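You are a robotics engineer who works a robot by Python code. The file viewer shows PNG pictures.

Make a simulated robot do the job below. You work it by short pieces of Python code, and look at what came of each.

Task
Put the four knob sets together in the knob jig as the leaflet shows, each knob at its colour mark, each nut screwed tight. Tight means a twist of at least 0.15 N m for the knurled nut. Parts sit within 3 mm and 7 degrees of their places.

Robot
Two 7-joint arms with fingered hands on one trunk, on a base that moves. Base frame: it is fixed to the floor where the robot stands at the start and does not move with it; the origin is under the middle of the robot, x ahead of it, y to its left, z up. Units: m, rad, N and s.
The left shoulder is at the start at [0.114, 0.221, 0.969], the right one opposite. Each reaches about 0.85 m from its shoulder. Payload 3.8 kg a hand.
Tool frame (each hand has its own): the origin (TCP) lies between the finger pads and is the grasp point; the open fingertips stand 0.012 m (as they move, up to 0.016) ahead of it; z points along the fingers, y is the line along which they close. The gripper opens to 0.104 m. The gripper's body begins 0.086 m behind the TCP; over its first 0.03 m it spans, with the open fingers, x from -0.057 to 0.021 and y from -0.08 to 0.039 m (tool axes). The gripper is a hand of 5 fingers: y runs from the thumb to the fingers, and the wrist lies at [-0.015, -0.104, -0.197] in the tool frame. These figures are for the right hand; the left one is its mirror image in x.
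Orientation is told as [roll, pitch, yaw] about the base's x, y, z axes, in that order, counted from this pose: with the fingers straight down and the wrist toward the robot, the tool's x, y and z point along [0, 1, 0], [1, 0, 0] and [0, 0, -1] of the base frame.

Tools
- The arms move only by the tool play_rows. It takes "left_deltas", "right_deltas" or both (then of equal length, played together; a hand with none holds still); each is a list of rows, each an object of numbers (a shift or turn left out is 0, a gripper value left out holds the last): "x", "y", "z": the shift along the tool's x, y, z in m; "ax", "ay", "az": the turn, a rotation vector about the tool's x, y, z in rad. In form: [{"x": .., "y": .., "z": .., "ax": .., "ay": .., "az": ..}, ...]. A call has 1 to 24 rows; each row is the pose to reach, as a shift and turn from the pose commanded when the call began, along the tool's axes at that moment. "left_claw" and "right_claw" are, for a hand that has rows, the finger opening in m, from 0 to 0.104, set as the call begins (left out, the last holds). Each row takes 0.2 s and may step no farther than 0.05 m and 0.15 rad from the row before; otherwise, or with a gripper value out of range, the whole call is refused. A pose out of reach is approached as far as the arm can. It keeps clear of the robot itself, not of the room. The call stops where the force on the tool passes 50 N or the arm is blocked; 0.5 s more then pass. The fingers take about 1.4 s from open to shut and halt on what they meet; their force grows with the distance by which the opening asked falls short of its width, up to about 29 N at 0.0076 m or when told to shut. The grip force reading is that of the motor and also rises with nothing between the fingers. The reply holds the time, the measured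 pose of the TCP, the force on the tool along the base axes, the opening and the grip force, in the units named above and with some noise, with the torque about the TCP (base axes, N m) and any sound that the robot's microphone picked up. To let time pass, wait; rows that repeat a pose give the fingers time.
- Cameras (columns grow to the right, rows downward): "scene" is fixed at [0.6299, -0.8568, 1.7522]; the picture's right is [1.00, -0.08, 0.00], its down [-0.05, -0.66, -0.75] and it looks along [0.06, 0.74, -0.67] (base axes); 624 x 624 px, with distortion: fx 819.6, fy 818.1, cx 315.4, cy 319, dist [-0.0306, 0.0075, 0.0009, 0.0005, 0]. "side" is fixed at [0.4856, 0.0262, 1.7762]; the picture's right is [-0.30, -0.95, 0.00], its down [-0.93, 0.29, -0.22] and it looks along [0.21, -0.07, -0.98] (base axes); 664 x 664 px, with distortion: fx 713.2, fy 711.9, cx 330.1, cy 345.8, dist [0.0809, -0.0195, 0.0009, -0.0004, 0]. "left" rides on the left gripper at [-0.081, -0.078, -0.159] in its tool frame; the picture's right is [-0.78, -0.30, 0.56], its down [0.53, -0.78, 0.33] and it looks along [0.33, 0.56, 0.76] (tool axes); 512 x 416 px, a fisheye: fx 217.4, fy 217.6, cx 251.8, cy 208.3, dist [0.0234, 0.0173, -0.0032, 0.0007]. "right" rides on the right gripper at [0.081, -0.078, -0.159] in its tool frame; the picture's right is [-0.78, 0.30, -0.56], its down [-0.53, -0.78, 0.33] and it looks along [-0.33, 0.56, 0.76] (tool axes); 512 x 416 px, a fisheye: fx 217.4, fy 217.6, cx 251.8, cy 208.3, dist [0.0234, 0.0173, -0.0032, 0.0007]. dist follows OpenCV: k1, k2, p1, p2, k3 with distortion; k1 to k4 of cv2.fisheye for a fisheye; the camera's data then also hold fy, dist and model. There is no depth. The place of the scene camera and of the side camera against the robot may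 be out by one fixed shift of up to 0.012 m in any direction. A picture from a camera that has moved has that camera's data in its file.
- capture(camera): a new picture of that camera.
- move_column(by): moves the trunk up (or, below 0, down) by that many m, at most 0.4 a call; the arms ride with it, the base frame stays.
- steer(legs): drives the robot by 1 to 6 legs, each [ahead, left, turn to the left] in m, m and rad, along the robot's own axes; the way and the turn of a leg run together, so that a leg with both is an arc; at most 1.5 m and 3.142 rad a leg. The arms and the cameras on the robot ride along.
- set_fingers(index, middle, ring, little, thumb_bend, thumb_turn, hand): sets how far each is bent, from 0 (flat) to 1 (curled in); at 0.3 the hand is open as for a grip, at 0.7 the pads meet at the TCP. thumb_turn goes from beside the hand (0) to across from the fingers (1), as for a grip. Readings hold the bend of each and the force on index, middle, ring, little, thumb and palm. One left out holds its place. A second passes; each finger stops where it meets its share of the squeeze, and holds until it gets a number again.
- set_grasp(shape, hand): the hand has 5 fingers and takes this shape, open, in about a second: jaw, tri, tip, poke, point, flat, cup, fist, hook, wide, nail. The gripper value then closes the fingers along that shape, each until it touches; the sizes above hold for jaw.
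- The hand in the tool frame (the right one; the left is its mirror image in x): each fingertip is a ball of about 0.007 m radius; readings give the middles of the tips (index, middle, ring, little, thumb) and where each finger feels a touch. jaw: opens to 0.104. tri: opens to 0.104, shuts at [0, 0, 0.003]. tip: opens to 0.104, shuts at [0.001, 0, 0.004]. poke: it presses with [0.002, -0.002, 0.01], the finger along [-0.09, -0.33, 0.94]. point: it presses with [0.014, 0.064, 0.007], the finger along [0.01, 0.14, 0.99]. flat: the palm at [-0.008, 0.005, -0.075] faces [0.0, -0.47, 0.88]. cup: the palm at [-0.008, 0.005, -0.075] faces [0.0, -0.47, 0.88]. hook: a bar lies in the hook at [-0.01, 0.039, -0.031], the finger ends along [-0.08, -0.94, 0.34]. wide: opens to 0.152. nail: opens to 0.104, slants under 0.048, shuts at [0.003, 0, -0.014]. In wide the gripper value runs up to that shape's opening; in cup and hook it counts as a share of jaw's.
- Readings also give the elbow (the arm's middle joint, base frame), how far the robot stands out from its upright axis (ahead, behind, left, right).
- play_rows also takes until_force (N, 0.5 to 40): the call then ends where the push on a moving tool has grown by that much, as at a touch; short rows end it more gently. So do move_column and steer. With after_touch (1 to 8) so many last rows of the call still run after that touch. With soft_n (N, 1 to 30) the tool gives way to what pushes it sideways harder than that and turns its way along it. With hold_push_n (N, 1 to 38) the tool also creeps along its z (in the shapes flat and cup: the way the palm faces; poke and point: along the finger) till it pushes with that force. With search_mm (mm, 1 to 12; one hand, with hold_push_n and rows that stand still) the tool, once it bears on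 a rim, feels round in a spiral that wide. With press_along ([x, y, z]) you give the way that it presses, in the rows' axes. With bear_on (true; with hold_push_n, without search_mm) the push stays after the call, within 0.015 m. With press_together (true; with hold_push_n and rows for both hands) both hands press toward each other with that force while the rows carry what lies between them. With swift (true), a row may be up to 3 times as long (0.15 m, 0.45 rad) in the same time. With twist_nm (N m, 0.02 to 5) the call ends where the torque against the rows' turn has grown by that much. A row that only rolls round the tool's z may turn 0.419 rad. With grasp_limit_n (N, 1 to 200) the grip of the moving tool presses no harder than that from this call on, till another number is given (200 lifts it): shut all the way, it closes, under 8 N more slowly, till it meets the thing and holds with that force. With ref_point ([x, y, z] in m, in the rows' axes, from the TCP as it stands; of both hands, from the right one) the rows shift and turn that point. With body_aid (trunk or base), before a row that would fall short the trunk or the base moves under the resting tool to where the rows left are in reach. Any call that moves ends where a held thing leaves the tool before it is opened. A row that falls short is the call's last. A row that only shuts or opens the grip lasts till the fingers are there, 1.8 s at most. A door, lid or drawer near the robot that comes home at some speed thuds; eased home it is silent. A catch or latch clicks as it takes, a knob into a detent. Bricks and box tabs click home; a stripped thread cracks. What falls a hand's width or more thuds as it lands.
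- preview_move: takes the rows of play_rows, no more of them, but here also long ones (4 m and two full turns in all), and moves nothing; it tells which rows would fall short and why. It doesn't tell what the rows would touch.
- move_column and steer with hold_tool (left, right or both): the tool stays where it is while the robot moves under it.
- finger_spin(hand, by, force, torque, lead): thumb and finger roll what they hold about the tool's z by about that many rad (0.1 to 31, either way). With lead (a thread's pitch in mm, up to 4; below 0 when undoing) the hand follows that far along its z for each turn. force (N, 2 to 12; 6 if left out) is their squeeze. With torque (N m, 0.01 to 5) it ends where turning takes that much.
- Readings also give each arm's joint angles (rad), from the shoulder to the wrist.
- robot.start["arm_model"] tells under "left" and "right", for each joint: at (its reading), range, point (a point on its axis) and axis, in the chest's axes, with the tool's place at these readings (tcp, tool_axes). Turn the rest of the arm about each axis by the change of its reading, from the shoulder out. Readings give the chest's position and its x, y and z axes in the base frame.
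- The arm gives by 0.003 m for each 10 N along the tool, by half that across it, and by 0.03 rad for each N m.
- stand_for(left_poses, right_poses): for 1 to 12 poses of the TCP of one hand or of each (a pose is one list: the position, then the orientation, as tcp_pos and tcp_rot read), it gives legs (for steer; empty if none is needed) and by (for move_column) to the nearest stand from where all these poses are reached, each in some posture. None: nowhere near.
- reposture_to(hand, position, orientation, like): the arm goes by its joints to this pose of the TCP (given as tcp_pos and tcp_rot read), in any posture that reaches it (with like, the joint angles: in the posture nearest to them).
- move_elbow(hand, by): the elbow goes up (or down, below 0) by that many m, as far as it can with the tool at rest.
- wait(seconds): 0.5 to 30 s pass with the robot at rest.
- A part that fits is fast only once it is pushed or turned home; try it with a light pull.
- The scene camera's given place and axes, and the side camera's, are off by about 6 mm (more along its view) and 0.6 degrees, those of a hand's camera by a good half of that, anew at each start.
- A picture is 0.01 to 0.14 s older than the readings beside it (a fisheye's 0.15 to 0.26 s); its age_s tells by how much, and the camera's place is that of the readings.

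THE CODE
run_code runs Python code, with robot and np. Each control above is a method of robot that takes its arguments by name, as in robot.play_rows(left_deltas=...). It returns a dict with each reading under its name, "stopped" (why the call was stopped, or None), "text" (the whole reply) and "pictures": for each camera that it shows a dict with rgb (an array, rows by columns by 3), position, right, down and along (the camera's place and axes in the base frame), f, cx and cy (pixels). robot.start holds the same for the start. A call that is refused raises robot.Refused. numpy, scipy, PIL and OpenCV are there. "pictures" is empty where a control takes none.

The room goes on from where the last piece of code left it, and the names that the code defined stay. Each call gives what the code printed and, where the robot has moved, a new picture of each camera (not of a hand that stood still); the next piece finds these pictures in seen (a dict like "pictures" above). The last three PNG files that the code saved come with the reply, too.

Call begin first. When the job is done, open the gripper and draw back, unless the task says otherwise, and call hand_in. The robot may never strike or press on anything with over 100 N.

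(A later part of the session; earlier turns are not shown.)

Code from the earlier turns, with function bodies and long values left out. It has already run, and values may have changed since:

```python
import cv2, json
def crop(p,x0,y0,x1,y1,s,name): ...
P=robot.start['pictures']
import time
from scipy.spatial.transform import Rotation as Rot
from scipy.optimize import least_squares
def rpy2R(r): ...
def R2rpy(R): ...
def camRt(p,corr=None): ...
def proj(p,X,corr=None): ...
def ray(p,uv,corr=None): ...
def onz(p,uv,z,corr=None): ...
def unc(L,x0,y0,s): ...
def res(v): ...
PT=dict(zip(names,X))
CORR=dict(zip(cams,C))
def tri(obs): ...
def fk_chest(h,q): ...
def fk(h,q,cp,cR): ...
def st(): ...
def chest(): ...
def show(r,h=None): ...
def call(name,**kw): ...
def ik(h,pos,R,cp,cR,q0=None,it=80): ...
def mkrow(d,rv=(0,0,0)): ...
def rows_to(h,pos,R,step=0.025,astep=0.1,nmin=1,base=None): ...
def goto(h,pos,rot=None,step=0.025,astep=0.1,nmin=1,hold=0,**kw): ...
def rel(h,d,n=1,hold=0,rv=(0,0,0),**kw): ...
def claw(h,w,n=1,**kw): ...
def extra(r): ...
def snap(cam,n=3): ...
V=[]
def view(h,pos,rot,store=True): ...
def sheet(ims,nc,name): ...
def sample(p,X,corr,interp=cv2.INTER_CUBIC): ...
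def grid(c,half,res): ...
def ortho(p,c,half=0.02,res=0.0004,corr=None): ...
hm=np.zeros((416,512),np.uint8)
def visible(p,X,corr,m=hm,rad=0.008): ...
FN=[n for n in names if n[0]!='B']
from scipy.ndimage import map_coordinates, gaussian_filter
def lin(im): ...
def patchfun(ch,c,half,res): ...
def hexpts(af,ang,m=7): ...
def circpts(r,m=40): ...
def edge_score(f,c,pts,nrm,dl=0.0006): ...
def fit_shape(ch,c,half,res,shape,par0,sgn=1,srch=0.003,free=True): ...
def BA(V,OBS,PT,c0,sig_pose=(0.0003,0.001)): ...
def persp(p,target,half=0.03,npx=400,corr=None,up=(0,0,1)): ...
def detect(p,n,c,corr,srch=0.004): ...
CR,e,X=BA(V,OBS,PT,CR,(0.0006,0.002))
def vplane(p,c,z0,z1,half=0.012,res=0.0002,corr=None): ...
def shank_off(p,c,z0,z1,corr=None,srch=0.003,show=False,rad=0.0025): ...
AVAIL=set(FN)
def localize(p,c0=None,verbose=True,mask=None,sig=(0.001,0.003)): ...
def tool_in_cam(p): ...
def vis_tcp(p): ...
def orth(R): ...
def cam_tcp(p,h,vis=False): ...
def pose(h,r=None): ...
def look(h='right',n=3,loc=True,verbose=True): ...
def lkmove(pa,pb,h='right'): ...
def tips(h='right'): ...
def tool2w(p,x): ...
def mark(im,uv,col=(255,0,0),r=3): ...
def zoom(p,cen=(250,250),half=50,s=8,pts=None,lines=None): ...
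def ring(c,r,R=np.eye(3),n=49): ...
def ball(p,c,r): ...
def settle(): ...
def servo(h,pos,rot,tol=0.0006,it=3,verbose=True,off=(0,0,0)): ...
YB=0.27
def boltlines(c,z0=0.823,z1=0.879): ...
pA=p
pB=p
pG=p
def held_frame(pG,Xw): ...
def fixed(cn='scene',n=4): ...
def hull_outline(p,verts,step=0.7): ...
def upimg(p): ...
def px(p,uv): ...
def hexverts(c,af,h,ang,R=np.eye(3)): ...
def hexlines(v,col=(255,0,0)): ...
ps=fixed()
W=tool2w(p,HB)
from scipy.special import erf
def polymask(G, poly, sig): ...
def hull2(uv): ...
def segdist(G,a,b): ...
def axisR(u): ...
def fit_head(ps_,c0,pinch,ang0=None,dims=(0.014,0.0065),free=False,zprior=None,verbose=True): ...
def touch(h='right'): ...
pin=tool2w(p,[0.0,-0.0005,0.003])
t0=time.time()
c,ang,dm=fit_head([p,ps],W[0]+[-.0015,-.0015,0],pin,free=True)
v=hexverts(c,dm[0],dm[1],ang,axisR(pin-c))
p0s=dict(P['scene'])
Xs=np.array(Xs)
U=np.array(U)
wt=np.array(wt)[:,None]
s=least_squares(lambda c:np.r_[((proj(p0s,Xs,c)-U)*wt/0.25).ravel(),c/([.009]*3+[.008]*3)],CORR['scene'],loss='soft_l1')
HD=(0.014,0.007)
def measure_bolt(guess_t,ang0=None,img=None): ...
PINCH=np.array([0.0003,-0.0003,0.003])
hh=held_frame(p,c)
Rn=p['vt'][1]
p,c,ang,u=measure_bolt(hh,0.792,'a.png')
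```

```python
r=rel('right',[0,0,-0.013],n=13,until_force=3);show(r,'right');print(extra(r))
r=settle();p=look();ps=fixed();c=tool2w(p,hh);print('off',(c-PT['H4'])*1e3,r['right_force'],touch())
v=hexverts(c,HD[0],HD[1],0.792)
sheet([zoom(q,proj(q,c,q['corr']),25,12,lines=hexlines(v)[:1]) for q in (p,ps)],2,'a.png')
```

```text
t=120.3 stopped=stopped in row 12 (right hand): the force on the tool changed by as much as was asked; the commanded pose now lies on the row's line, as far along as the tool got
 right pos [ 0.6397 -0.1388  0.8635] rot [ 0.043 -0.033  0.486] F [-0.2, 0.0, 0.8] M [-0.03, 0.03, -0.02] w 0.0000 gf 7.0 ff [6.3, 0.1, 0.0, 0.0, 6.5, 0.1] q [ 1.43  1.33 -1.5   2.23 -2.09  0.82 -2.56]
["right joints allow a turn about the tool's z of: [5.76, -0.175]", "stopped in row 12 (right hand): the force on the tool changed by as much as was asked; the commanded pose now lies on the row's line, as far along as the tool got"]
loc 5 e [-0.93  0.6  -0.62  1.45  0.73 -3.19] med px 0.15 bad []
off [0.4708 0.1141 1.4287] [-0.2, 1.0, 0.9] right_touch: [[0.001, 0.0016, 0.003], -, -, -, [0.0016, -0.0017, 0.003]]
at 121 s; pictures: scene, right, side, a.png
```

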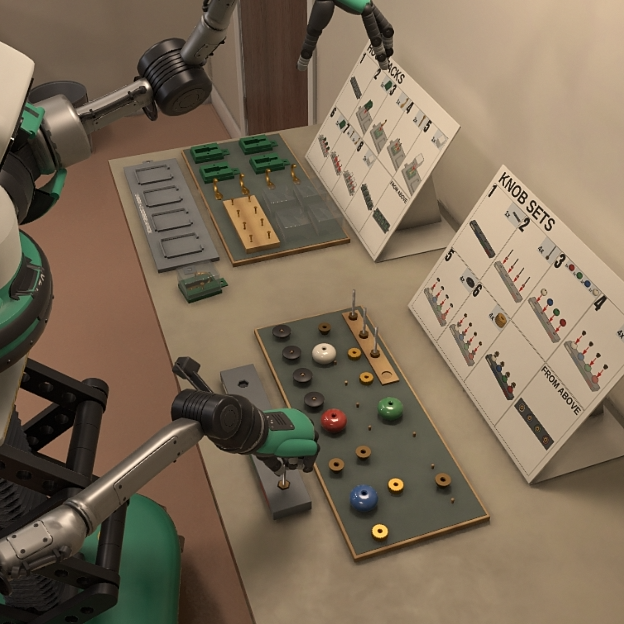

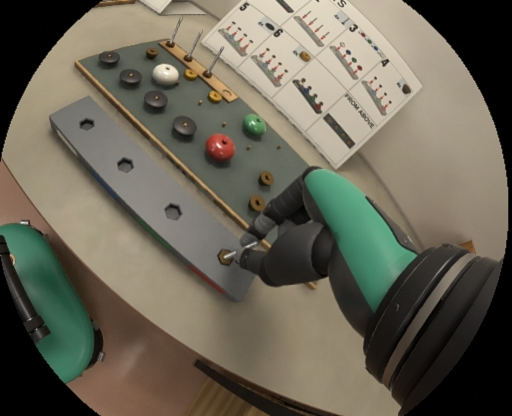

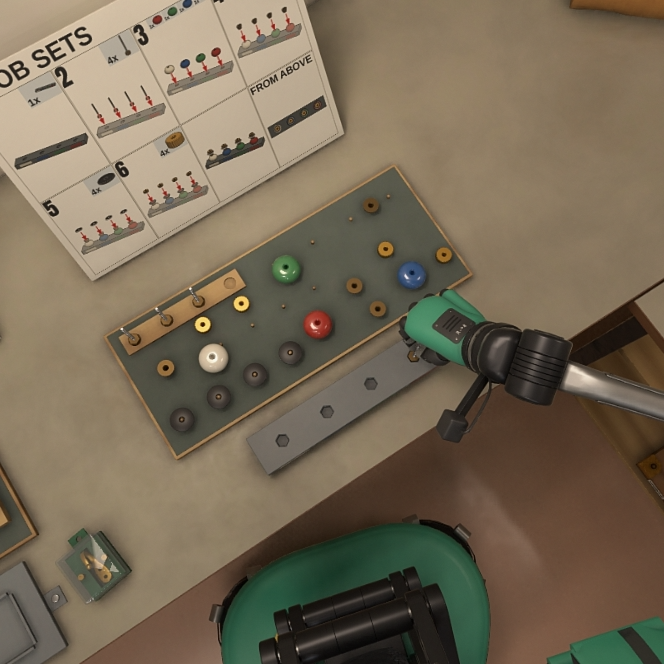

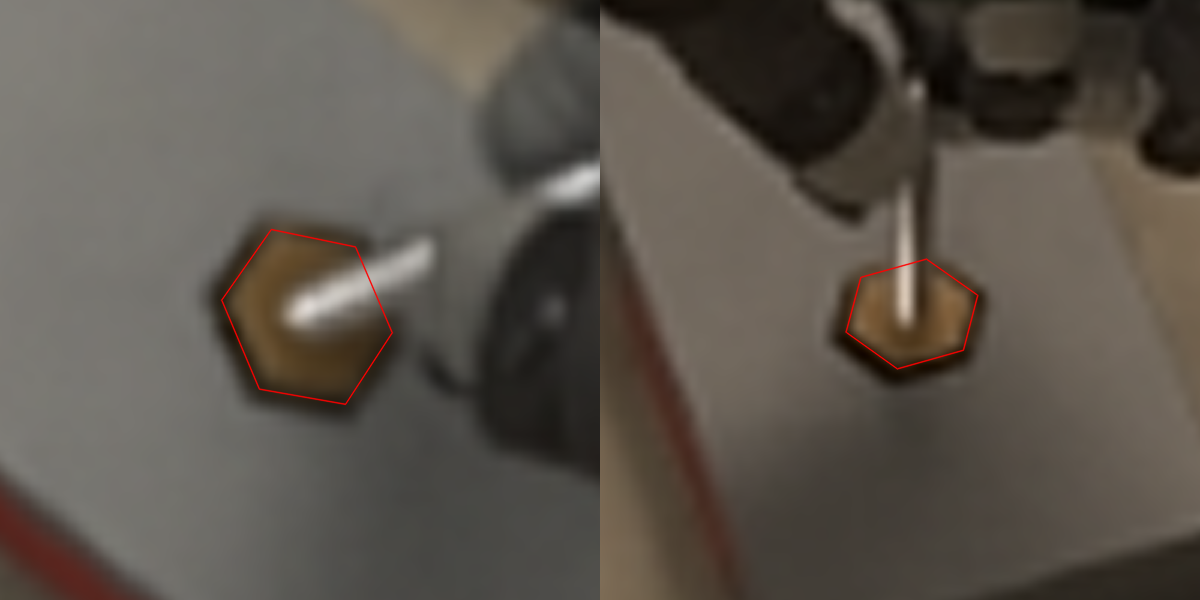

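```python
r=rel('right',[0,0,-0.004],n=6,until_force=3.5);print(r['stopped'],r['right_force'])
r=settle();p=look();c=tool2w(p,hh);print('off',(c-PT['H4'])*1e3,r['right_force'],touch())
r=claw('right',0.022,n=2);print(r['right_width'],extra(r))
r=rel('right',[0,0,0.04],n=4);settle();p=look();ps=fixed()
sheet([zoom(q,proj(q,PT['H4']+[0,0,.028],q['corr']),30,10,lines=boltlines(PT['H4'],0.8226,0.879)) for q in (p,ps)],2,'a.png')
```

```text
stopped in row 6 (right hand): the force on the tool changed by as much as was asked; the commanded pose now lies on the row's line, as far along as the tool got [-0.5, 0.2, 3.3]
loc 5 e [-1.51  1.15 -1.44  1.95  3.97 -2.55] med px 0.24 bad []
off [ 0.2335 -0.4427  1.3784] [-0.3, 0.4, 1.8] right_touch: [[0.0009, 0.0016, 0.0042], -, -, -, [0.001, -0.0018, 0.0029]]
0.0224 ["right joints allow a turn about the tool's z of: [5.76, -0.175]"]
loc 8 e [-0.64  0.32 -0.41  2.96  3.15 -1.75] med px 0.20 bad []
at 127 s; pictures: scene, right, side, a.png
```

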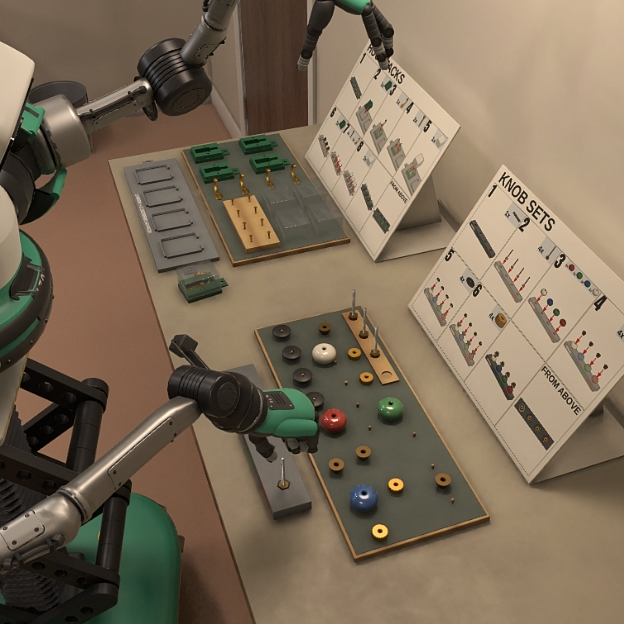

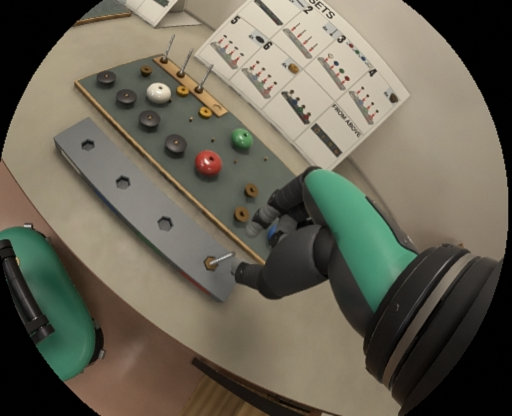

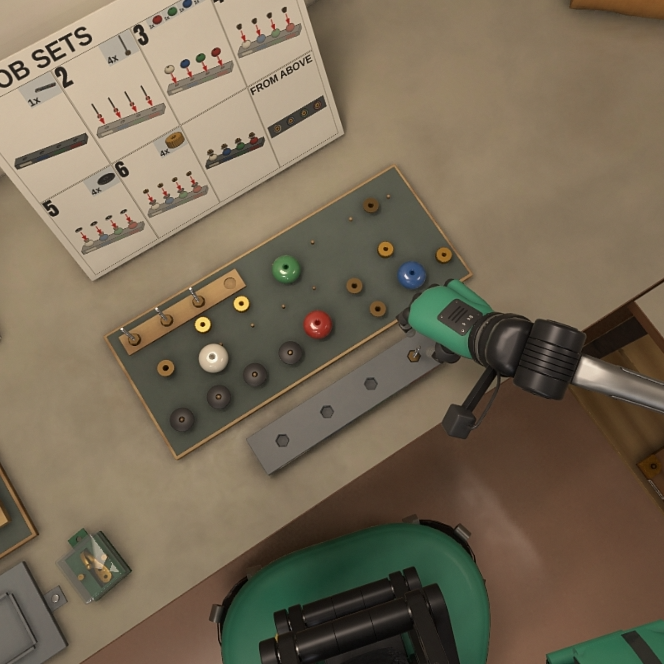

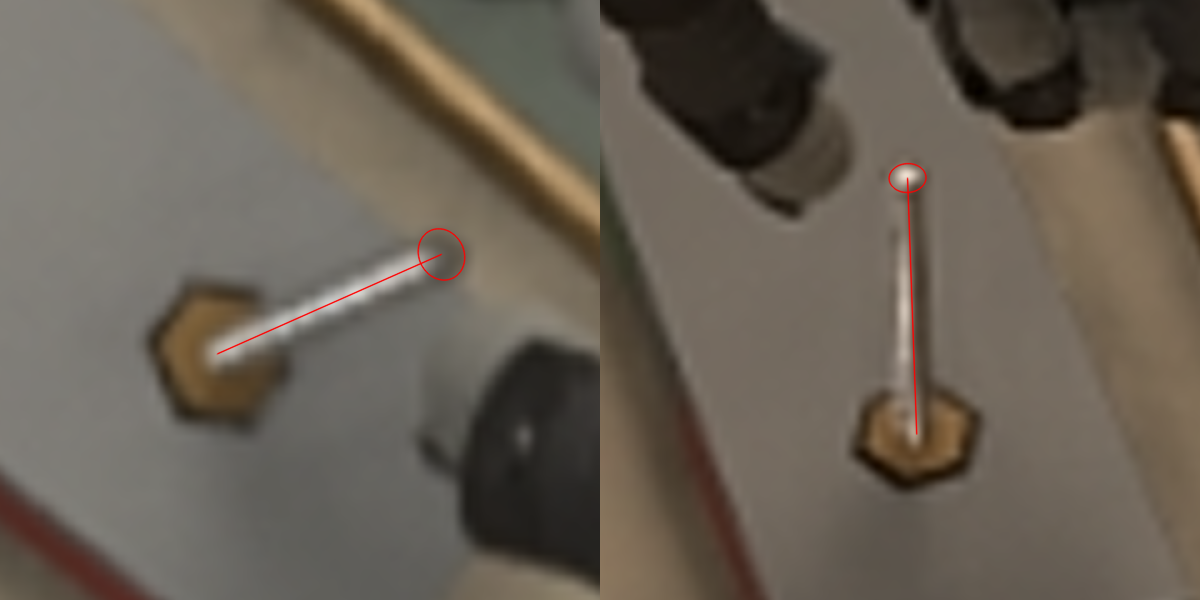

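```python
V+= [pA,pB]
# leaflet plane
LO=np.array([0.8776,0.2507,0.805])+[-.0015,0,.002];LA=np.array([0.988,-0.1512,0.805])-[0.8776,0.2507,0.805];LA/=np.linalg.norm(LA)
LB=np.array([1.0218,0.2905,1.0635])-[0.8776,0.2507,0.805];LB-=LA*(LA@LB);LB/=np.linalg.norm(LB)
def lgrid(c,half,res):
    a=np.arange(-int(round(half/res)),int(round(half/res))+1)*res
    return c+a[None,:,None]*LA-a[:,None,None]*LB
def lgray(p,G,corr):
    uv=proj(p,G,corr).astype(np.float32)
    if 'g' not in p: p['g']=p['f32'].mean(2).astype(np.float32)
    return cv2.remap(p['g'],uv[...,0],uv[...,1],cv2.INTER_CUBIC)
def vis_patch(p,c,corr,m,half=0.016):
    uv=proj(p,c+np.array([[a,b] for a in(-1,0,1) for b in (-1,0,1)])@np.array([LA,LB])*half,corr)
    return all(0<=u<511 and 0<=v<415 and not m[int(v),int(u)] for u,v in uv)
LRES=0.0007
cands=[LO+a*LA+b*LB for a in np.arange(0.025,0.40,0.028) for b in np.arange(0.02,0.29,0.028)]
LT={}
def nrmz(a): a=a-a.mean();return a/(a.std()+1e-6)
for k,c in enumerate(cands):
    vs=[p for p in V if vis_patch(p,c,p['corr'],hm)]
    if len(vs)<4: continue
    p=min(vs,key=lambda p:np.linalg.norm(p['position']-c))
    T_=gaussian_filter(lgray(p,lgrid(c,0.0154,LRES),p['corr']),1.2)
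    gy,gx=np.gradient(T_[5:-5,5:-5]);ev=np.linalg.eigvalsh([[np.mean(gx*gx),np.mean(gx*gy)],[np.mean(gx*gy),np.mean(gy*gy)]])
    if ev[0]>6: LT['L%d'%k]=T_.astype(np.float32);PT['L%d'%k]=c
print(len(LT))
def detectL(p,n,corr):
    c=PT[n];I=gaussian_filter(lgray(p,lgrid(c,0.0154+9*LRES,LRES),corr),0.8).astype(np.float32)
    m=cv2.matchTemplate(I,LT[n],cv2.TM_CCOEFF_NORMED);i,j=np.unravel_index(m.argmax(),m.shape)
    if i in(0,m.shape[0]-1) or j in(0,m.shape[1]-1): return c,0
    g=np.array([m[i,j+1]-m[i,j-1],m[i+1,j]-m[i-1,j]])/2
    xy=(m[i+1,j+1]-m[i+1,j-1]-m[i-1,j+1]+m[i-1,j-1])/4
    H=np.array([[m[i,j+1]-2*m[i,j]+m[i,j-1],xy],[xy,m[i+1,j]-2*m[i,j]+m[i-1,j]]])
    d=-np.linalg.solve(H,g)
    return c+(j+d[0]-9)*LRES*LA-(i+d[1]-9)*LRES*LB,m[i,j]
pegs=unc([487,524,580,468,672,413,667,275,782,206,895,138],90,150,3)
for k,uv in enumerate(pegs): PT['P%d'%k]=onz(P['side'],uv,0.819,CORR['side'])
_det=detect
def detect(p,n,c,corr,srch=0.004):
    if n[0]=='P':
        im=ortho(p,c,0.018,0.0003,corr);return fit_shape(im[...,0],c,0.018,0.0003,'c',[1.9],-1,srch,free=False)
    if n[0]=='Q':
        im=ortho(p,c,0.018,0.0003,corr);return fit_shape(im[...,0]-im[...,2]*.5,c,0.018,0.0003,'hex',[14,7.92],-1,srch)
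    return _det(p,n,c,corr,srch)
OBS=[]
for i,p in enumerate(V):
    R,t=camRt(p)
    for n in FN+['P%d'%k for k in range(6)]:
        d=PT[n]-t;ang=np.arccos(-d[2]/np.linalg.norm(d))
        if visible(p,PT[n],p['corr']) and ang<0.8:
            X,par,s=detect(p,n,PT[n],p['corr'],0.0024)
            if s>2:OBS.append((i,n,proj(p,X,p['corr']),par,s))
    for n in LT:
        if vis_patch(p,PT[n],p['corr'],hm):
            X,s=detectL(p,n,p['corr'])
            if s>0.85: OBS.append((i,n,proj(p,X,p['corr']),None,s))
print(len(OBS),sum(o[1][0]=='L' for o in OBS))
t0=time.time();CR2,e,X=BA(V,OBS,PT,CR,(0.0007,0.0015));print(time.time()-t0)
print(np.round(e*1e3,1))
for n in X:
    if n[0]!='L':print(n,X[n],np.round((X[n]-PT[n])*1e3,1))
LN=np.cross(LA,LB);print(np.round([(X[n]-LO)@LN*1e3 for n in LT if n in X],1))
```

```text
73
867 671
rms px 0.06589332446619103 median 0.024074587427236338
c [ 0.0028  0.0005  0.0035 -0.0034  0.0039 -0.0007] sd [0.001  0.0008 0.001  0.0018 0.0016 0.0016]
28.724358081817627
[[-0.5  0.8  0.1  0.4  0.7 -0.4]
 [-0.  -0.3  0.3 -4.9  2.   5.5]
 [-0.1  0.5 -0.5 -0.3  0.6  0.6]
 [ 0.1 -0.9  1.2  1.  -1.1  0.2]
 [-0.3  0.1 -0.6  0.2 -0.1 -0.7]
 [ 0.3 -0.1  0.2  0.3 -0.1 -0.4]
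 [ 0.3 -0.1 -0.4  0.1 -0.5 -0.7]
 [-0.3 -0.2  0.1  0.7 -0.4 -1.5]
 [ 0.6 -0.6  0.5  1.5  1.3  0.7]
 [ 0.8  2.5  0.  -0.8 -0.2 -0.6]
 [-0.3 -0.4 -0.3 -1.   0.2  0.7]
 [-0.4  0.2  0.1 -0.9 -0.5  0.7]
 [ 0.1  0.2 -0.3  0.3 -0.9 -1.8]
 [-0.1 -0.2  0.   0.1  0.   0.7]]
D1 [0.647  0.1808 0.8261] [ 0.3  0.2 -0.6]
D2 [0.6615 0.1269 0.826 ] [ 0.1  0.2 -0.7]
D3 [0.676  0.0729 0.8262] [ 0.1  0.  -0.7]
D4 [0.6906 0.0189 0.826 ] [ 0.1 -0.  -0.8]
H1 [0.581  0.0625 0.8199] [ 0.1  0.2 -0.6]
H2 [ 0.5995 -0.0049  0.8202] [ 0.   0.1 -0.8]
H3 [ 0.6181 -0.0723  0.8202] [ 0. -0. -1.]
H4 [ 0.6365 -0.1397  0.8204] [-0.  -0.3 -1.3]
Kb [ 0.7459 -0.173   0.835 ] [-0.  -0.2 -0.6]
Kg [ 0.8053 -0.0093  0.8354] [ 0.3 -0.  -0.8]
Kr [ 0.7169 -0.0277  0.8357] [ 0.1 -0.1 -0.7]
Kw [0.7144 0.1197 0.8349] [ 0.1  0.1 -0.5]
N1 [0.7646 0.1214 0.8222] [ 0.2  0.1 -0.6]
N2 [0.7775 0.0632 0.8222] [ 0.2  0.  -0.5]
N3 [ 0.7938 -0.1513  0.8213] [ 0.4 -0.3 -0.9]
N4 [ 0.7624 -0.2273  0.8183] [ 0.9 -1.1 -2.7]
P0 [0.7445 0.0573 0.8202] [-0.4  0.3  1.2]
P1 [0.7575 0.0093 0.8203] [-0.2  0.3  1.3]
P2 [ 0.7705 -0.039   0.82  ] [0.2 0.2 1. ]
P3 [ 0.8353 -0.0564  0.8206] [-0.2  0.4  1.6]
P4 [ 0.8521 -0.1181  0.8202] [-0.1  0.6  1.2]
P5 [ 0.8693 -0.18    0.8193] [0.5 0.2 0.3]
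S1 [0.72   0.1836 0.8265] [ 0.3  0.2 -0.5]
S2 [ 0.7545 -0.0925  0.8258] [ 0.4 -0.3 -1.4]
S3 [ 0.7132 -0.1131  0.8263] [ 0.2 -0.3 -1.2]
S4 [ 0.861  -0.1512  0.8241] [ 0.8 -0.2 -1.1]
[0.6 0.6 0.7 0.7 0.6 0.8 0.6 0.7 0.9 0.6 0.6 0.5 0.7 0.8 0.9 0.4 0.6 0.7 0.7 0.9 1.  0.5 0.4 0.7 0.8 1.  0.5 0.4 0.4 0.6 0.7 0.8 0.3 0.4 0.4 0.5 0.5 0.6 0.7
 0.7 0.3 0.3 0.6 0.6 0.6 0.7 0.7 0.3 0.5 0.5 0.6 0.1 0.4 0.6 0.  0.2 0.4 0.3 0.4 0.5 0.6 0.5 0.4 0.4 0.4 0.4 0.3 0.4 0.4 0.  0.3 0.5 0.4]
at 127 s; pictures: none, as the robot has not moved
```

```python
CRold=CR.copy();CR=CR2.copy();PT.update(X)
for i,p in enumerate(V): p['corr']=CR+e[i]
LT={n:t for n,t in LT.items() if n in X}
AVAIL|={'P%d'%k for k in range(6)}
for n in ('N4','S4'): AVAIL.discard(n)
def localize(p,c0=None,verbose=True,mask=None,sig=(0.001,0.003)):
    base=CR if p['cam']=='right' else CL
    corr=base.copy() if c0 is None else c0
    m=mask if mask is not None else (hm if p['cam']=='right' else hml)
    R,t=camRt(p);Xs=[];U=[];used=[];sg=[]
    for n in sorted(AVAIL):
        d=PT[n]-t;ang=np.arccos(-d[2]/np.linalg.norm(d))
        if visible(p,PT[n],corr,m) and ang<0.85:
            X,par,s=detect(p,n,PT[n],corr,0.003)
            if s>2.0: Xs.append(PT[n]);U.append(proj(p,X,corr));used.append(n);sg.append(0.15)
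    for n in LT:
        if vis_patch(p,PT[n],corr,m):
            X,s=detectL(p,n,corr)
            if s>0.8: Xs.append(PT[n]);U.append(proj(p,X,corr));used.append(n);sg.append(0.12)
    Xs=np.array(Xs);U=np.array(U);sg=np.array(sg)[:,None]
    def res(e): return np.r_[((proj(p,Xs,base+e)-U)/sg).ravel(),e/([sig[0]]*3+[sig[1]]*3)]
    s=least_squares(res,np.zeros(6),loss='soft_l1',x_scale=.001)
    s=least_squares(res,s.x,loss='cauchy',f_scale=2,x_scale=.001)
    rr=s.fun[:-6].reshape(-1,2)*sg
    p['corr']=base+s.x;p['nfeat']=(sum(u[0]!='L' for u in used),sum(u[0]=='L' for u in used))
    if verbose: print('loc',p['nfeat'],'e',np.round(s.x*1e3,2),'med px %.2f'%np.median(np.linalg.norm(rr,axis=1)),'bad',[u for u,x in zip(used,rr) if np.linalg.norm(x)>0.6])
    return p
Xs=np.array([PT[n] for n in FN]);U=np.array([proj(p0s,detect(p0s,n,PT[n],CORR['scene'],0.002)[0],CORR['scene']) for n in FN])
s=least_squares(lambda c:np.r_[((proj(p0s,Xs,c)-U)*wt/0.25).ravel(),c/([.009]*3+[.008]*3)],CORR['scene'],loss='soft_l1');CORR['scene']=s.x
print(np.round(proj(p0s,Xs,s.x)-U,2).T)
VD=np.array([-np.sin(0.2685),np.cos(0.2685),0]);UD=np.array([np.cos(0.2685),np.sin(0.2685),0])
for k in (1,2,3): PT['B%d'%k]=PT['B4']+VD*0.05*(4-k)+[0.0003,0,0]
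for k in (1,2,3,4): PT['B%d'%k][2]=0.878
rel('right',[0,0,0.025],n=2)
goto('right',np.r_[PT['B3'][:2],0.925],[0,0,YB])
p=servo('right',np.r_[PT['B3'][:2],0.897],[0,0,YB],tol=0.001,it=1);p=look()
ps=fixed()
L_=sum([boltlines(PT['B%d'%k],0.822,0.878) for k in (1,2,3)],[])
sheet([zoom(p,(195,235),60,6,lines=L_),zoom(ps,(362,325),36,10,lines=L_)],2,'a.png')
```

```text
[[ 0.04  0.   -0.04  0.    0.1   0.19 -0.34 -0.07 -0.08  0.06 -0.1   0.08 -0.07 -0.19 -0.1   0.6   0.06  0.12 -0.1   0.18]
 [-0.    0.21  0.04 -0.13  0.05 -0.51 -0.15 -0.46 -0.59  0.38 -0.    1.47 -0.07  0.03  0.44  2.32 -0.39 -0.04 -0.32 -0.26]]
 servo err [ -1.24  -2.01 -29.7 ] [-2.5 -0.4  4.4]
 servo err [ 0.41  0.65 -0.42] [-2.9 -0.1  4.2]
loc (12, 51) e [ 0.7   0.38 -0.15 -1.78 -0.21  0.55] med px 0.05 bad []
at 134 s; pictures: scene, right, side, a.png
```

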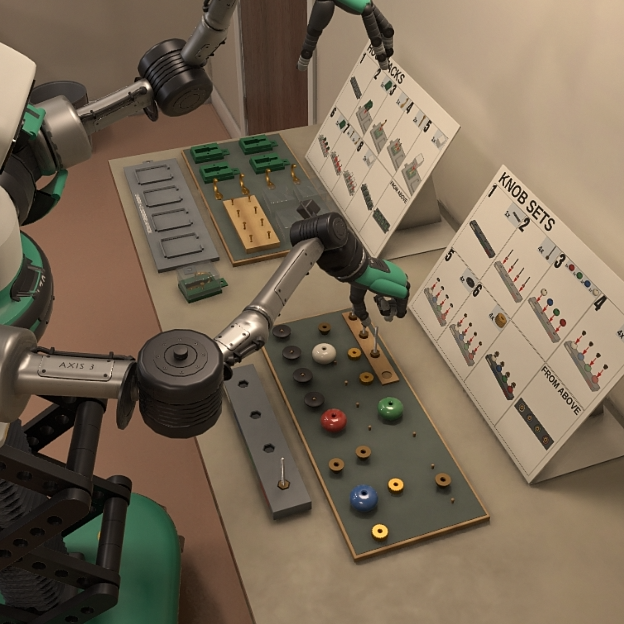

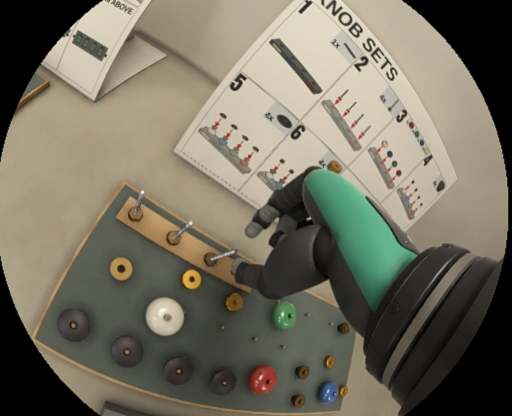

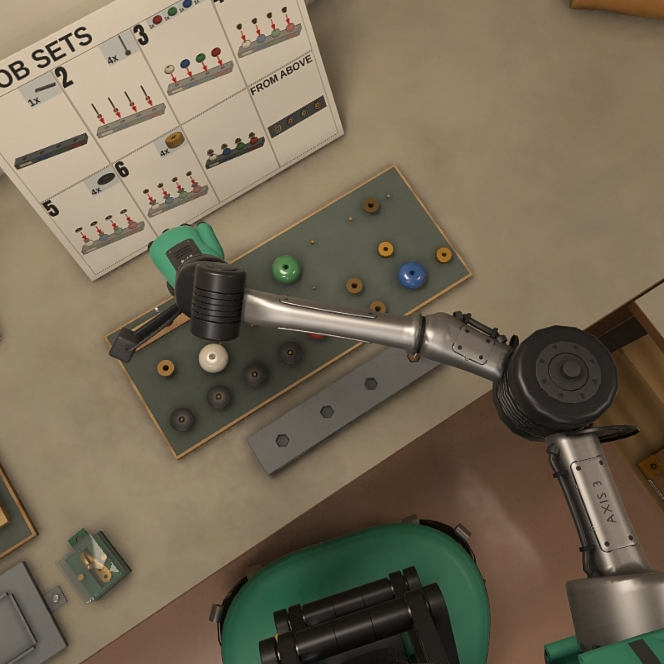

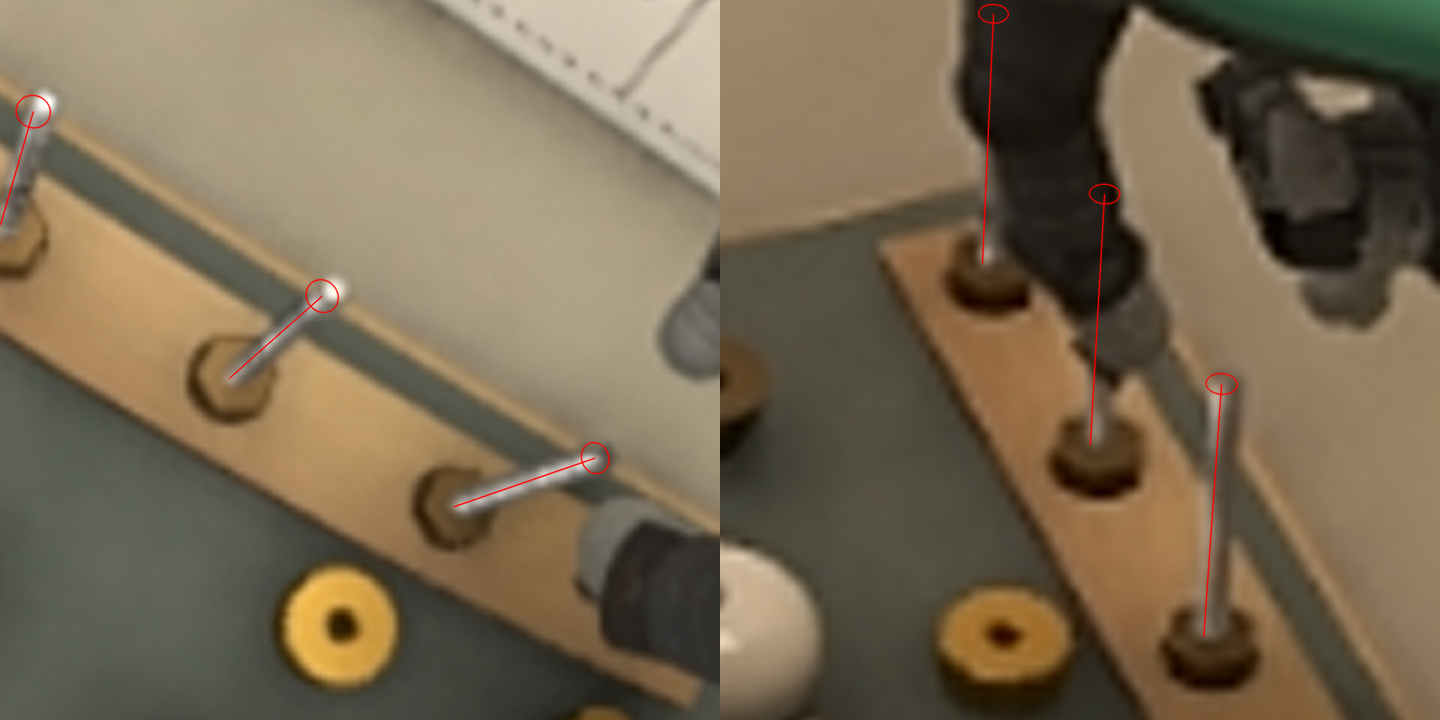

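```python
for k in (1,2,3): PT['B%d'%k]+=[0.0005,-0.0005,0.0005]
def pick_bolt(n,yaw=YB):
    p=servo('right',np.r_[PT[n][:2],0.863],[0,0,yaw],it=3,tol=0.0007,off=[0.0003,-0.0002,0])
    claw('right',0.014,n=2)
    r=claw('right',0.002,n=3,grasp_limit_n=7);r=settle();print(r['right_finger forces'],touch(),tips()[[0,4]].ravel())
    if min(r['right_finger forces'][0],r['right_finger forces'][4])<3: print('NO GRIP');return None
    pG=look(verbose=False);hh=held_frame(pG,np.r_[PT[n][:2],0.8238])
    r=rel('right',[0,0,0.012],n=4);r=rel('right',[0,0,0.085],n=5);print(r['right_finger forces'],r['right_force'])
    return hh
def bring_bolt(hh,H,yaw=YB):
    side=PT[H]+VD*0.027
    goto('right',np.r_[side[:2],0.96],[0,0,yaw],step=0.025)
    goto('right',np.r_[side[:2],0.880],[0,0,yaw],step=0.016);settle()
    print(st()['right_finger forces'])
    return measure_bolt(hh+[-.001,-.001,0],None,'a.png')
hh=pick_bolt('B3')
if hh is not None: p,c,ang,u=bring_bolt(hh,'H3')
```

```text
servo err [  1.14  -0.06 -34.36] [-2.9 -0.1  4.3]
 servo err [ 0.6   0.31 -0.15] [-2.9 -0.7  3.9]
[0.0, 0.1, 0.0, 0.0, 0.1, 0.1] None [ 0.0023  0.0032  0.0037 -0.0001 -0.0062  0.0018]
NO GRIP
at 140 s; pictures: scene, right, side
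```

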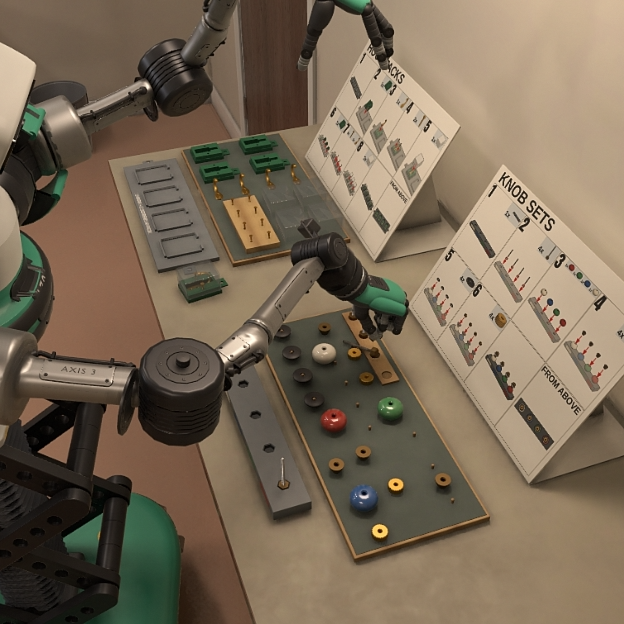

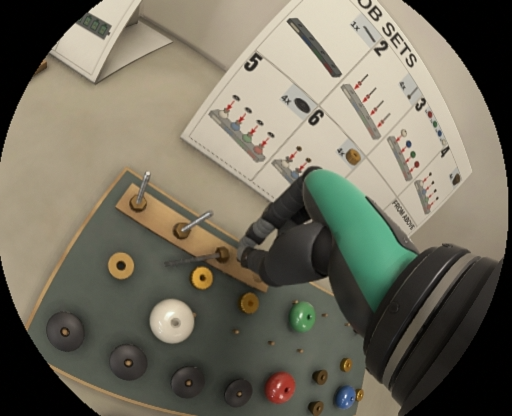

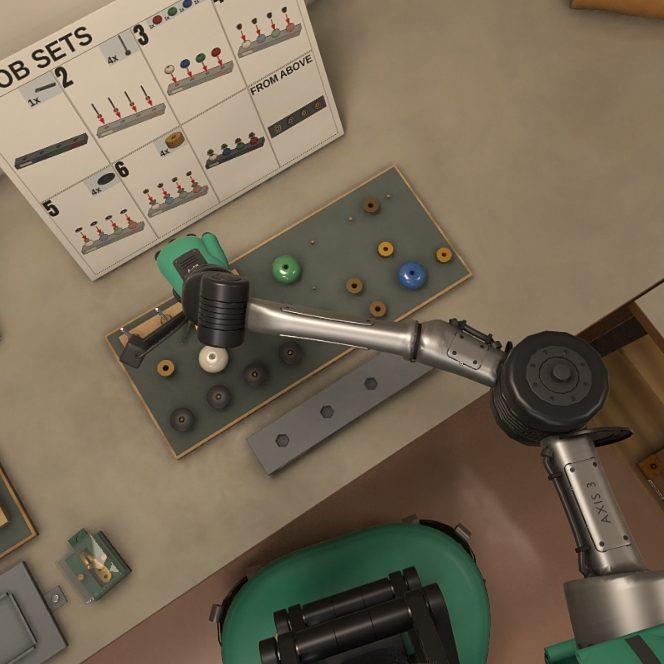

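```python
print(extra(st()))
p=look();pF=p;ps=fixed()
claw('right',0.025,n=2);rel('right',[0,0,0.04],n=4);settle()
p2=look();ps2=fixed()
sheet([zoom(p,(200,255),50,7),zoom(p2,(190,255),50,7),zoom(ps2,(362,345),35,10),cv2.resize(np.clip(ortho(p2,np.array([0.778,0.14,0.82]),0.05,0.0002,p2['corr']),0,255).astype(np.uint8),(700,700))],2,'a.png')
```

```text
[]
loc (12, 52) e [ 0.08  0.19  0.59  1.04  1.26 -1.19] med px 0.04 bad []
loc (13, 52) e [ 0.32 -0.06  0.21  1.47 -0.27 -1.64] med px 0.04 bad []
at 143 s; pictures: scene, right, side, a.png
```

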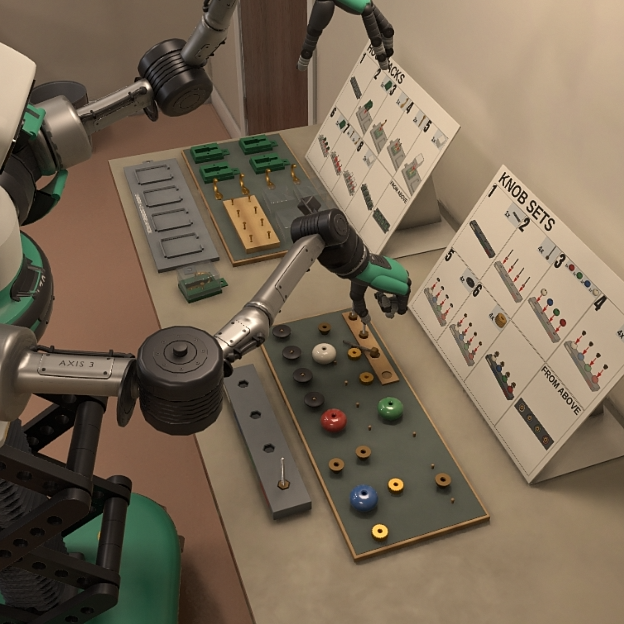

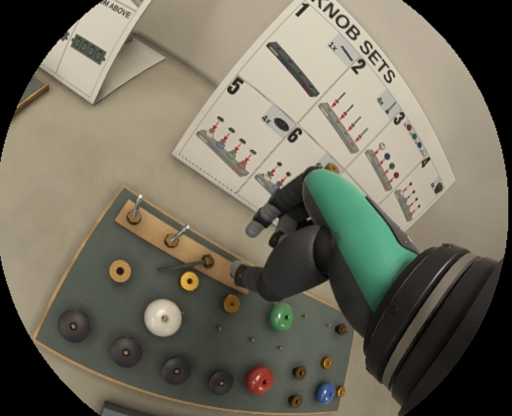

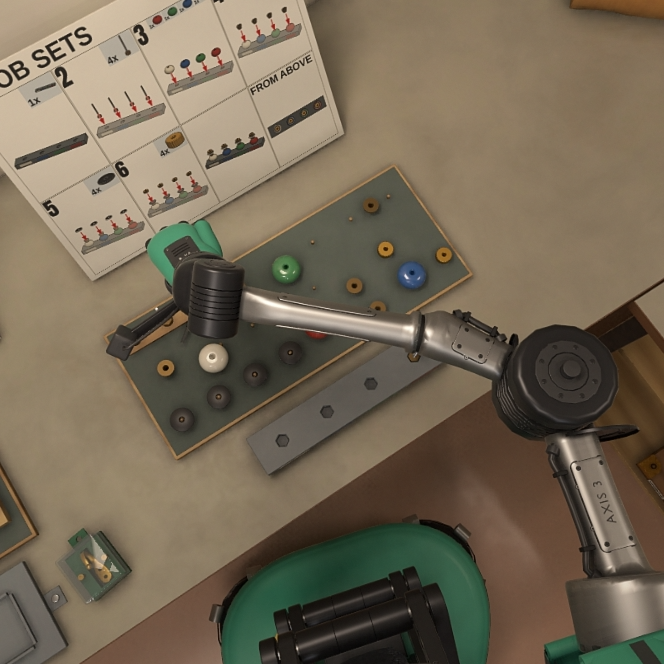

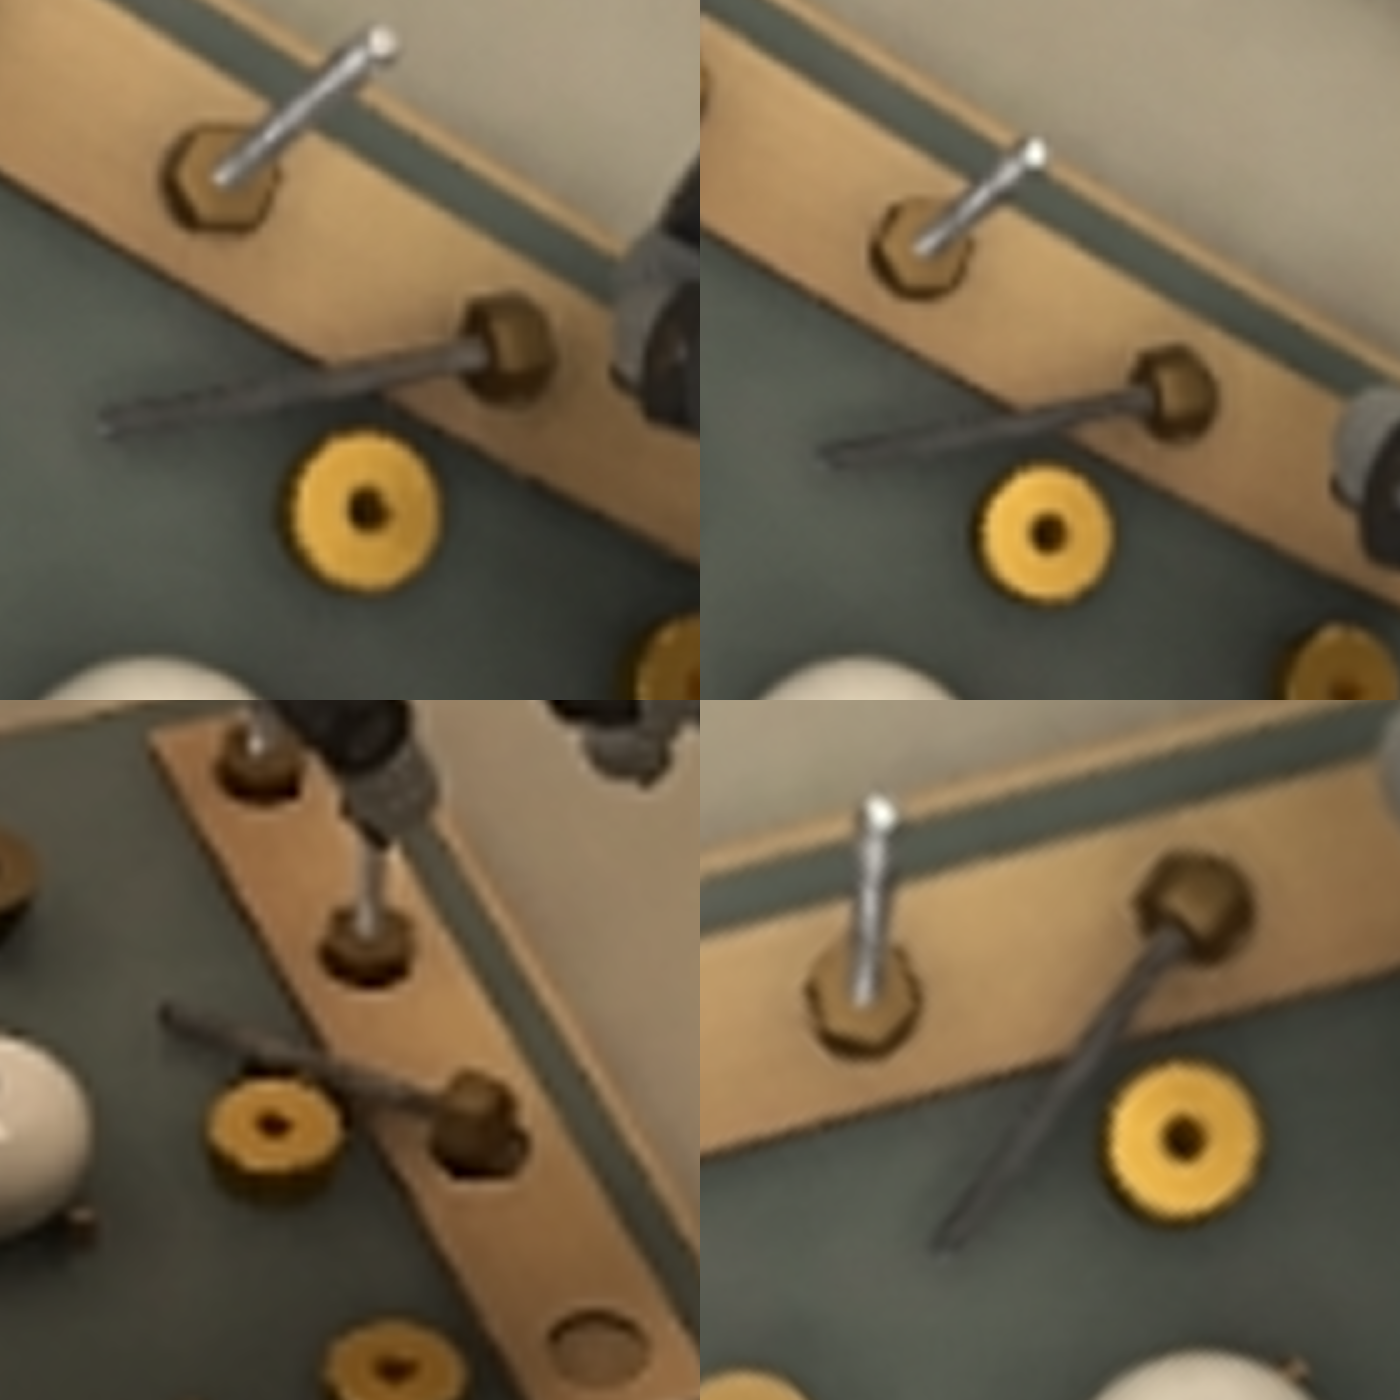

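```python
rel('right',[0,0,0.02],n=2)
for w in (0.010,0.0065,0.010,0.0055,0.010,0.005,0.010,0.0045,0.010,0.004,0.010,0.003):
    r=claw('right',w,n=1,grasp_limit_n=4);a=tips()[[0,4]].ravel();t1=r['time_s'];r=settle();b=tips()[[0,4]].ravel()
    print(w,t1,r['right_width'],r['right_finger_force'],np.round(a*1e3,1),np.round(b*1e3,1),r['right_bend'])
claw('right',0.022)
tipF=tri([(p2,unc([828-700,457],140,205,7),p2['corr']),(pF,unc([108,423],150,205,7),pF['corr']),(ps2,unc([170,1015-700],327,310,10),ps2['corr'])])
neckF=tri([(p2,unc([1148-700,400],140,205,7),p2['corr']),(pF,unc([482,352],150,205,7),pF['corr']),(ps2,unc([445,1110-700],327,310,10),ps2['corr'])])
print(tipF,neckF,np.linalg.norm(tipF-neckF))
```

```text
0.01 145.9 0.0112 0.1 [ 1.1  6.9  2.   0.8 -8.8  0.3] [  0.7  12.2   4.1  -0.1 -13.3   2.5] [0.66, 0.93, 0.95, 0.96, 0.66, 1.0]
0.0065 147.3 0.0071 0.1 [ 0.7  6.5  2.9  1.  -7.8  2.4] [  0.5  10.    3.6   0.2 -11.3   3.6] [0.67, 0.93, 0.95, 0.96, 0.68, 1.0]
0.01 148.3 0.0114 0.0 [  1.   11.9   3.7   0.3 -13.    3.2] [  1.   11.9   3.7   0.3 -13.    3.2] [0.66, 0.93, 0.95, 0.96, 0.66, 1.0]
0.0055 149.9 0.0035 0.1 [ 1.3  8.8  4.  -0.4 -9.   2.8] [  1.6   9.9   4.   -0.4 -11.    2.7] [0.67, 0.93, 0.95, 0.96, 0.69, 1.0]
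0.01 151.1 0.0066 0.1 [  1.2  11.3   3.4  -0.3 -13.    2.8] [  1.2  11.3   3.4  -0.3 -13.    2.8] [0.65, 0.93, 0.95, 0.96, 0.68, 1.0]
0.005 152.1 0.0047 0.0 [  1.3  10.4   3.9   0.6 -10.9   2.3] [ 1.6  9.7  4.2  0.4 -9.9  3.6] [0.67, 0.93, 0.95, 0.96, 0.68, 1.0]
0.01 153.1 0.0098 0.1 [  1.6  12.8   4.   -0.5 -13.4   3.4] [  1.6  12.8   4.   -0.5 -13.4   3.4] [0.66, 0.93, 0.95, 0.96, 0.67, 1.0]
0.0045 154.5 0.0081 0.0 [ 1.4  8.5  3.4  0.1 -9.2  2.6] [  1.3   8.7   2.9   0.4 -11.3   3.1] [0.68, 0.93, 0.95, 0.96, 0.67, 1.0]
0.01 155.7 0.0093 0.1 [  2.   12.2   3.9  -0.2 -12.    3. ] [  2.   12.2   3.9  -0.2 -12.    3. ] [0.65, 0.93, 0.95, 0.96, 0.66, 1.0]
0.004 157.1 0.0049 0.1 [  1.4   9.7   3.5  -0.3 -10.4   3.8] [  1.4   9.7   3.5  -0.3 -10.4   3.8] [0.68, 0.93, 0.95, 0.96, 0.68, 1.0]
0.01 158.1 0.0098 0.0 [  0.6  10.6   3.8  -0.3 -13.2   3.6] [  0.6  10.6   3.8  -0.3 -13.2   3.6] [0.66, 0.93, 0.95, 0.96, 0.67, 1.0]
0.003 159.9 0.0022 0.1 [ 1.   7.4  2.6 -0.1 -7.3  1.4] [ 0.7  9.   4.5  0.7 -9.3  2.9] [0.67, 0.93, 0.95, 0.96, 0.68, 1.0]
[0.7505 0.155  0.8167] [0.7934 0.1225 0.8227] 0.054100577076070626
at 161 s; pictures: scene, right, side
```

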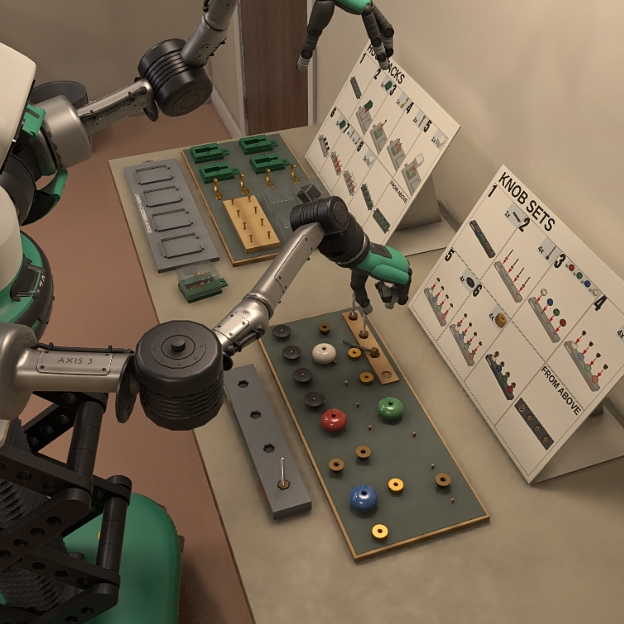

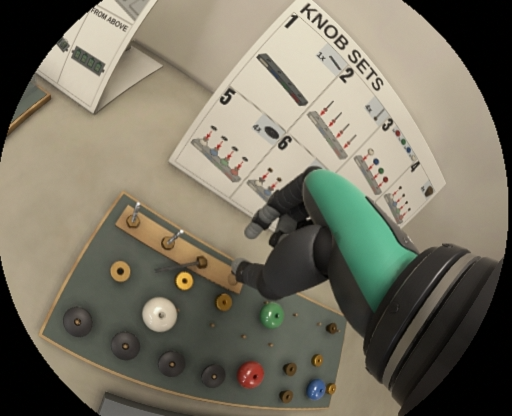

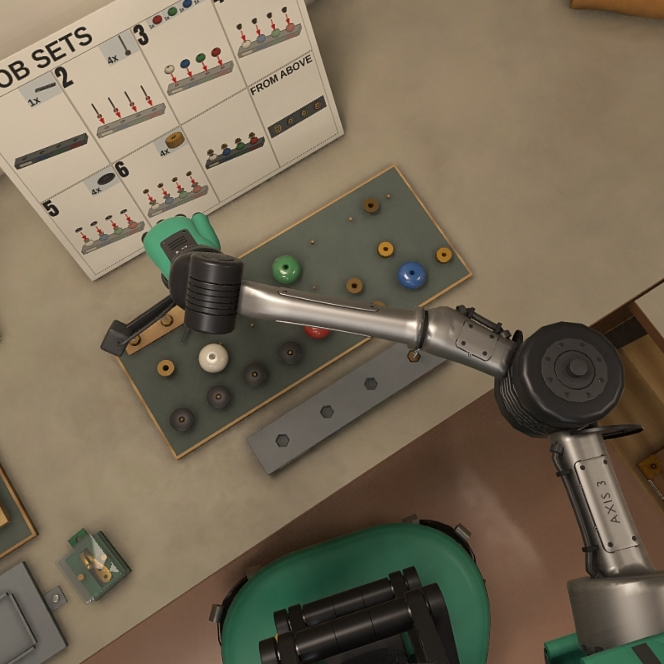

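```python
localize(pG);pG['vt']=cam_tcp(pG,'right',True);print('first grasp, bolt in hand frame',held_frame(pG,np.r_[PT['B4'][:2],0.86])*1e3)
localize(pB);pB['vt']=cam_tcp(pB,'right',True)
pF['vt']=cam_tcp(pF,'right',True);print('failed grasp',held_frame(pF,np.r_[PT['B3'][:2],0.86])*1e3)
AVAIL.discard('N1')
goto('right',np.r_[PT['B2'][:2],0.91],[0,0,YB]);claw('right',0.016,n=2);settle()
p=servo('right',np.r_[PT['B2'][:2],0.897],[0,0,YB],tol=0.001,it=1)
p=servo('right',np.r_[PT['B2'][:2],0.862],[0,0,YB],it=3,tol=0.0005);ps=fixed();print(tips()[[0,4]],st()['right_joint angles'])
sheet([zoom(pB,(240,248),35,10,lines=boltlines(PT['B4'])),zoom(p,(240,248),35,10,lines=boltlines(PT['B2'])),zoom(pG,(240,248),35,10),zoom(ps,proj(ps,PT['B2']-[0,0,.025],ps['corr']),25,14,lines=boltlines(PT['B2']))],2,'a.png')
```

```text
loc (11, 54) e [-0.03 -0.29  0.01 -0.03  0.02  0.66] med px 0.03 bad []
first grasp, bolt in hand frame [-0.1379 -0.1342  2.8711]
loc (11, 54) e [-0.05 -0.23  0.02  0.04 -0.01  0.7 ] med px 0.03 bad []
failed grasp [0.5166 0.336  3.2087]
 servo err [  1.34   0.87 -12.59] [-2.7 -1.7 -4.2]
 servo err [ 0.64 -0.41  0.66] [-2.3 -2.3 -4.4]
 servo err [  0.45  -0.34 -34.46] [-2.5 -1.8 -4.2]
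 servo err [-0.4   0.39 -0.56] [-2.7 -2.2 -4.4]
 servo err [-0.04 -1.02  0.38] [-2.8 -2.  -4.3]
 servo err [-0.27  0.09 -0.2 ] [-2.7 -1.9 -4.4]
[[ 0.0009  0.0153  0.0045]
 [-0.0005 -0.016   0.0025]] [1.58, 0.054, -1.571, 1.192, -2.243, 1.114, -2.133]
at 170 s; pictures: scene, right, side, a.png
```

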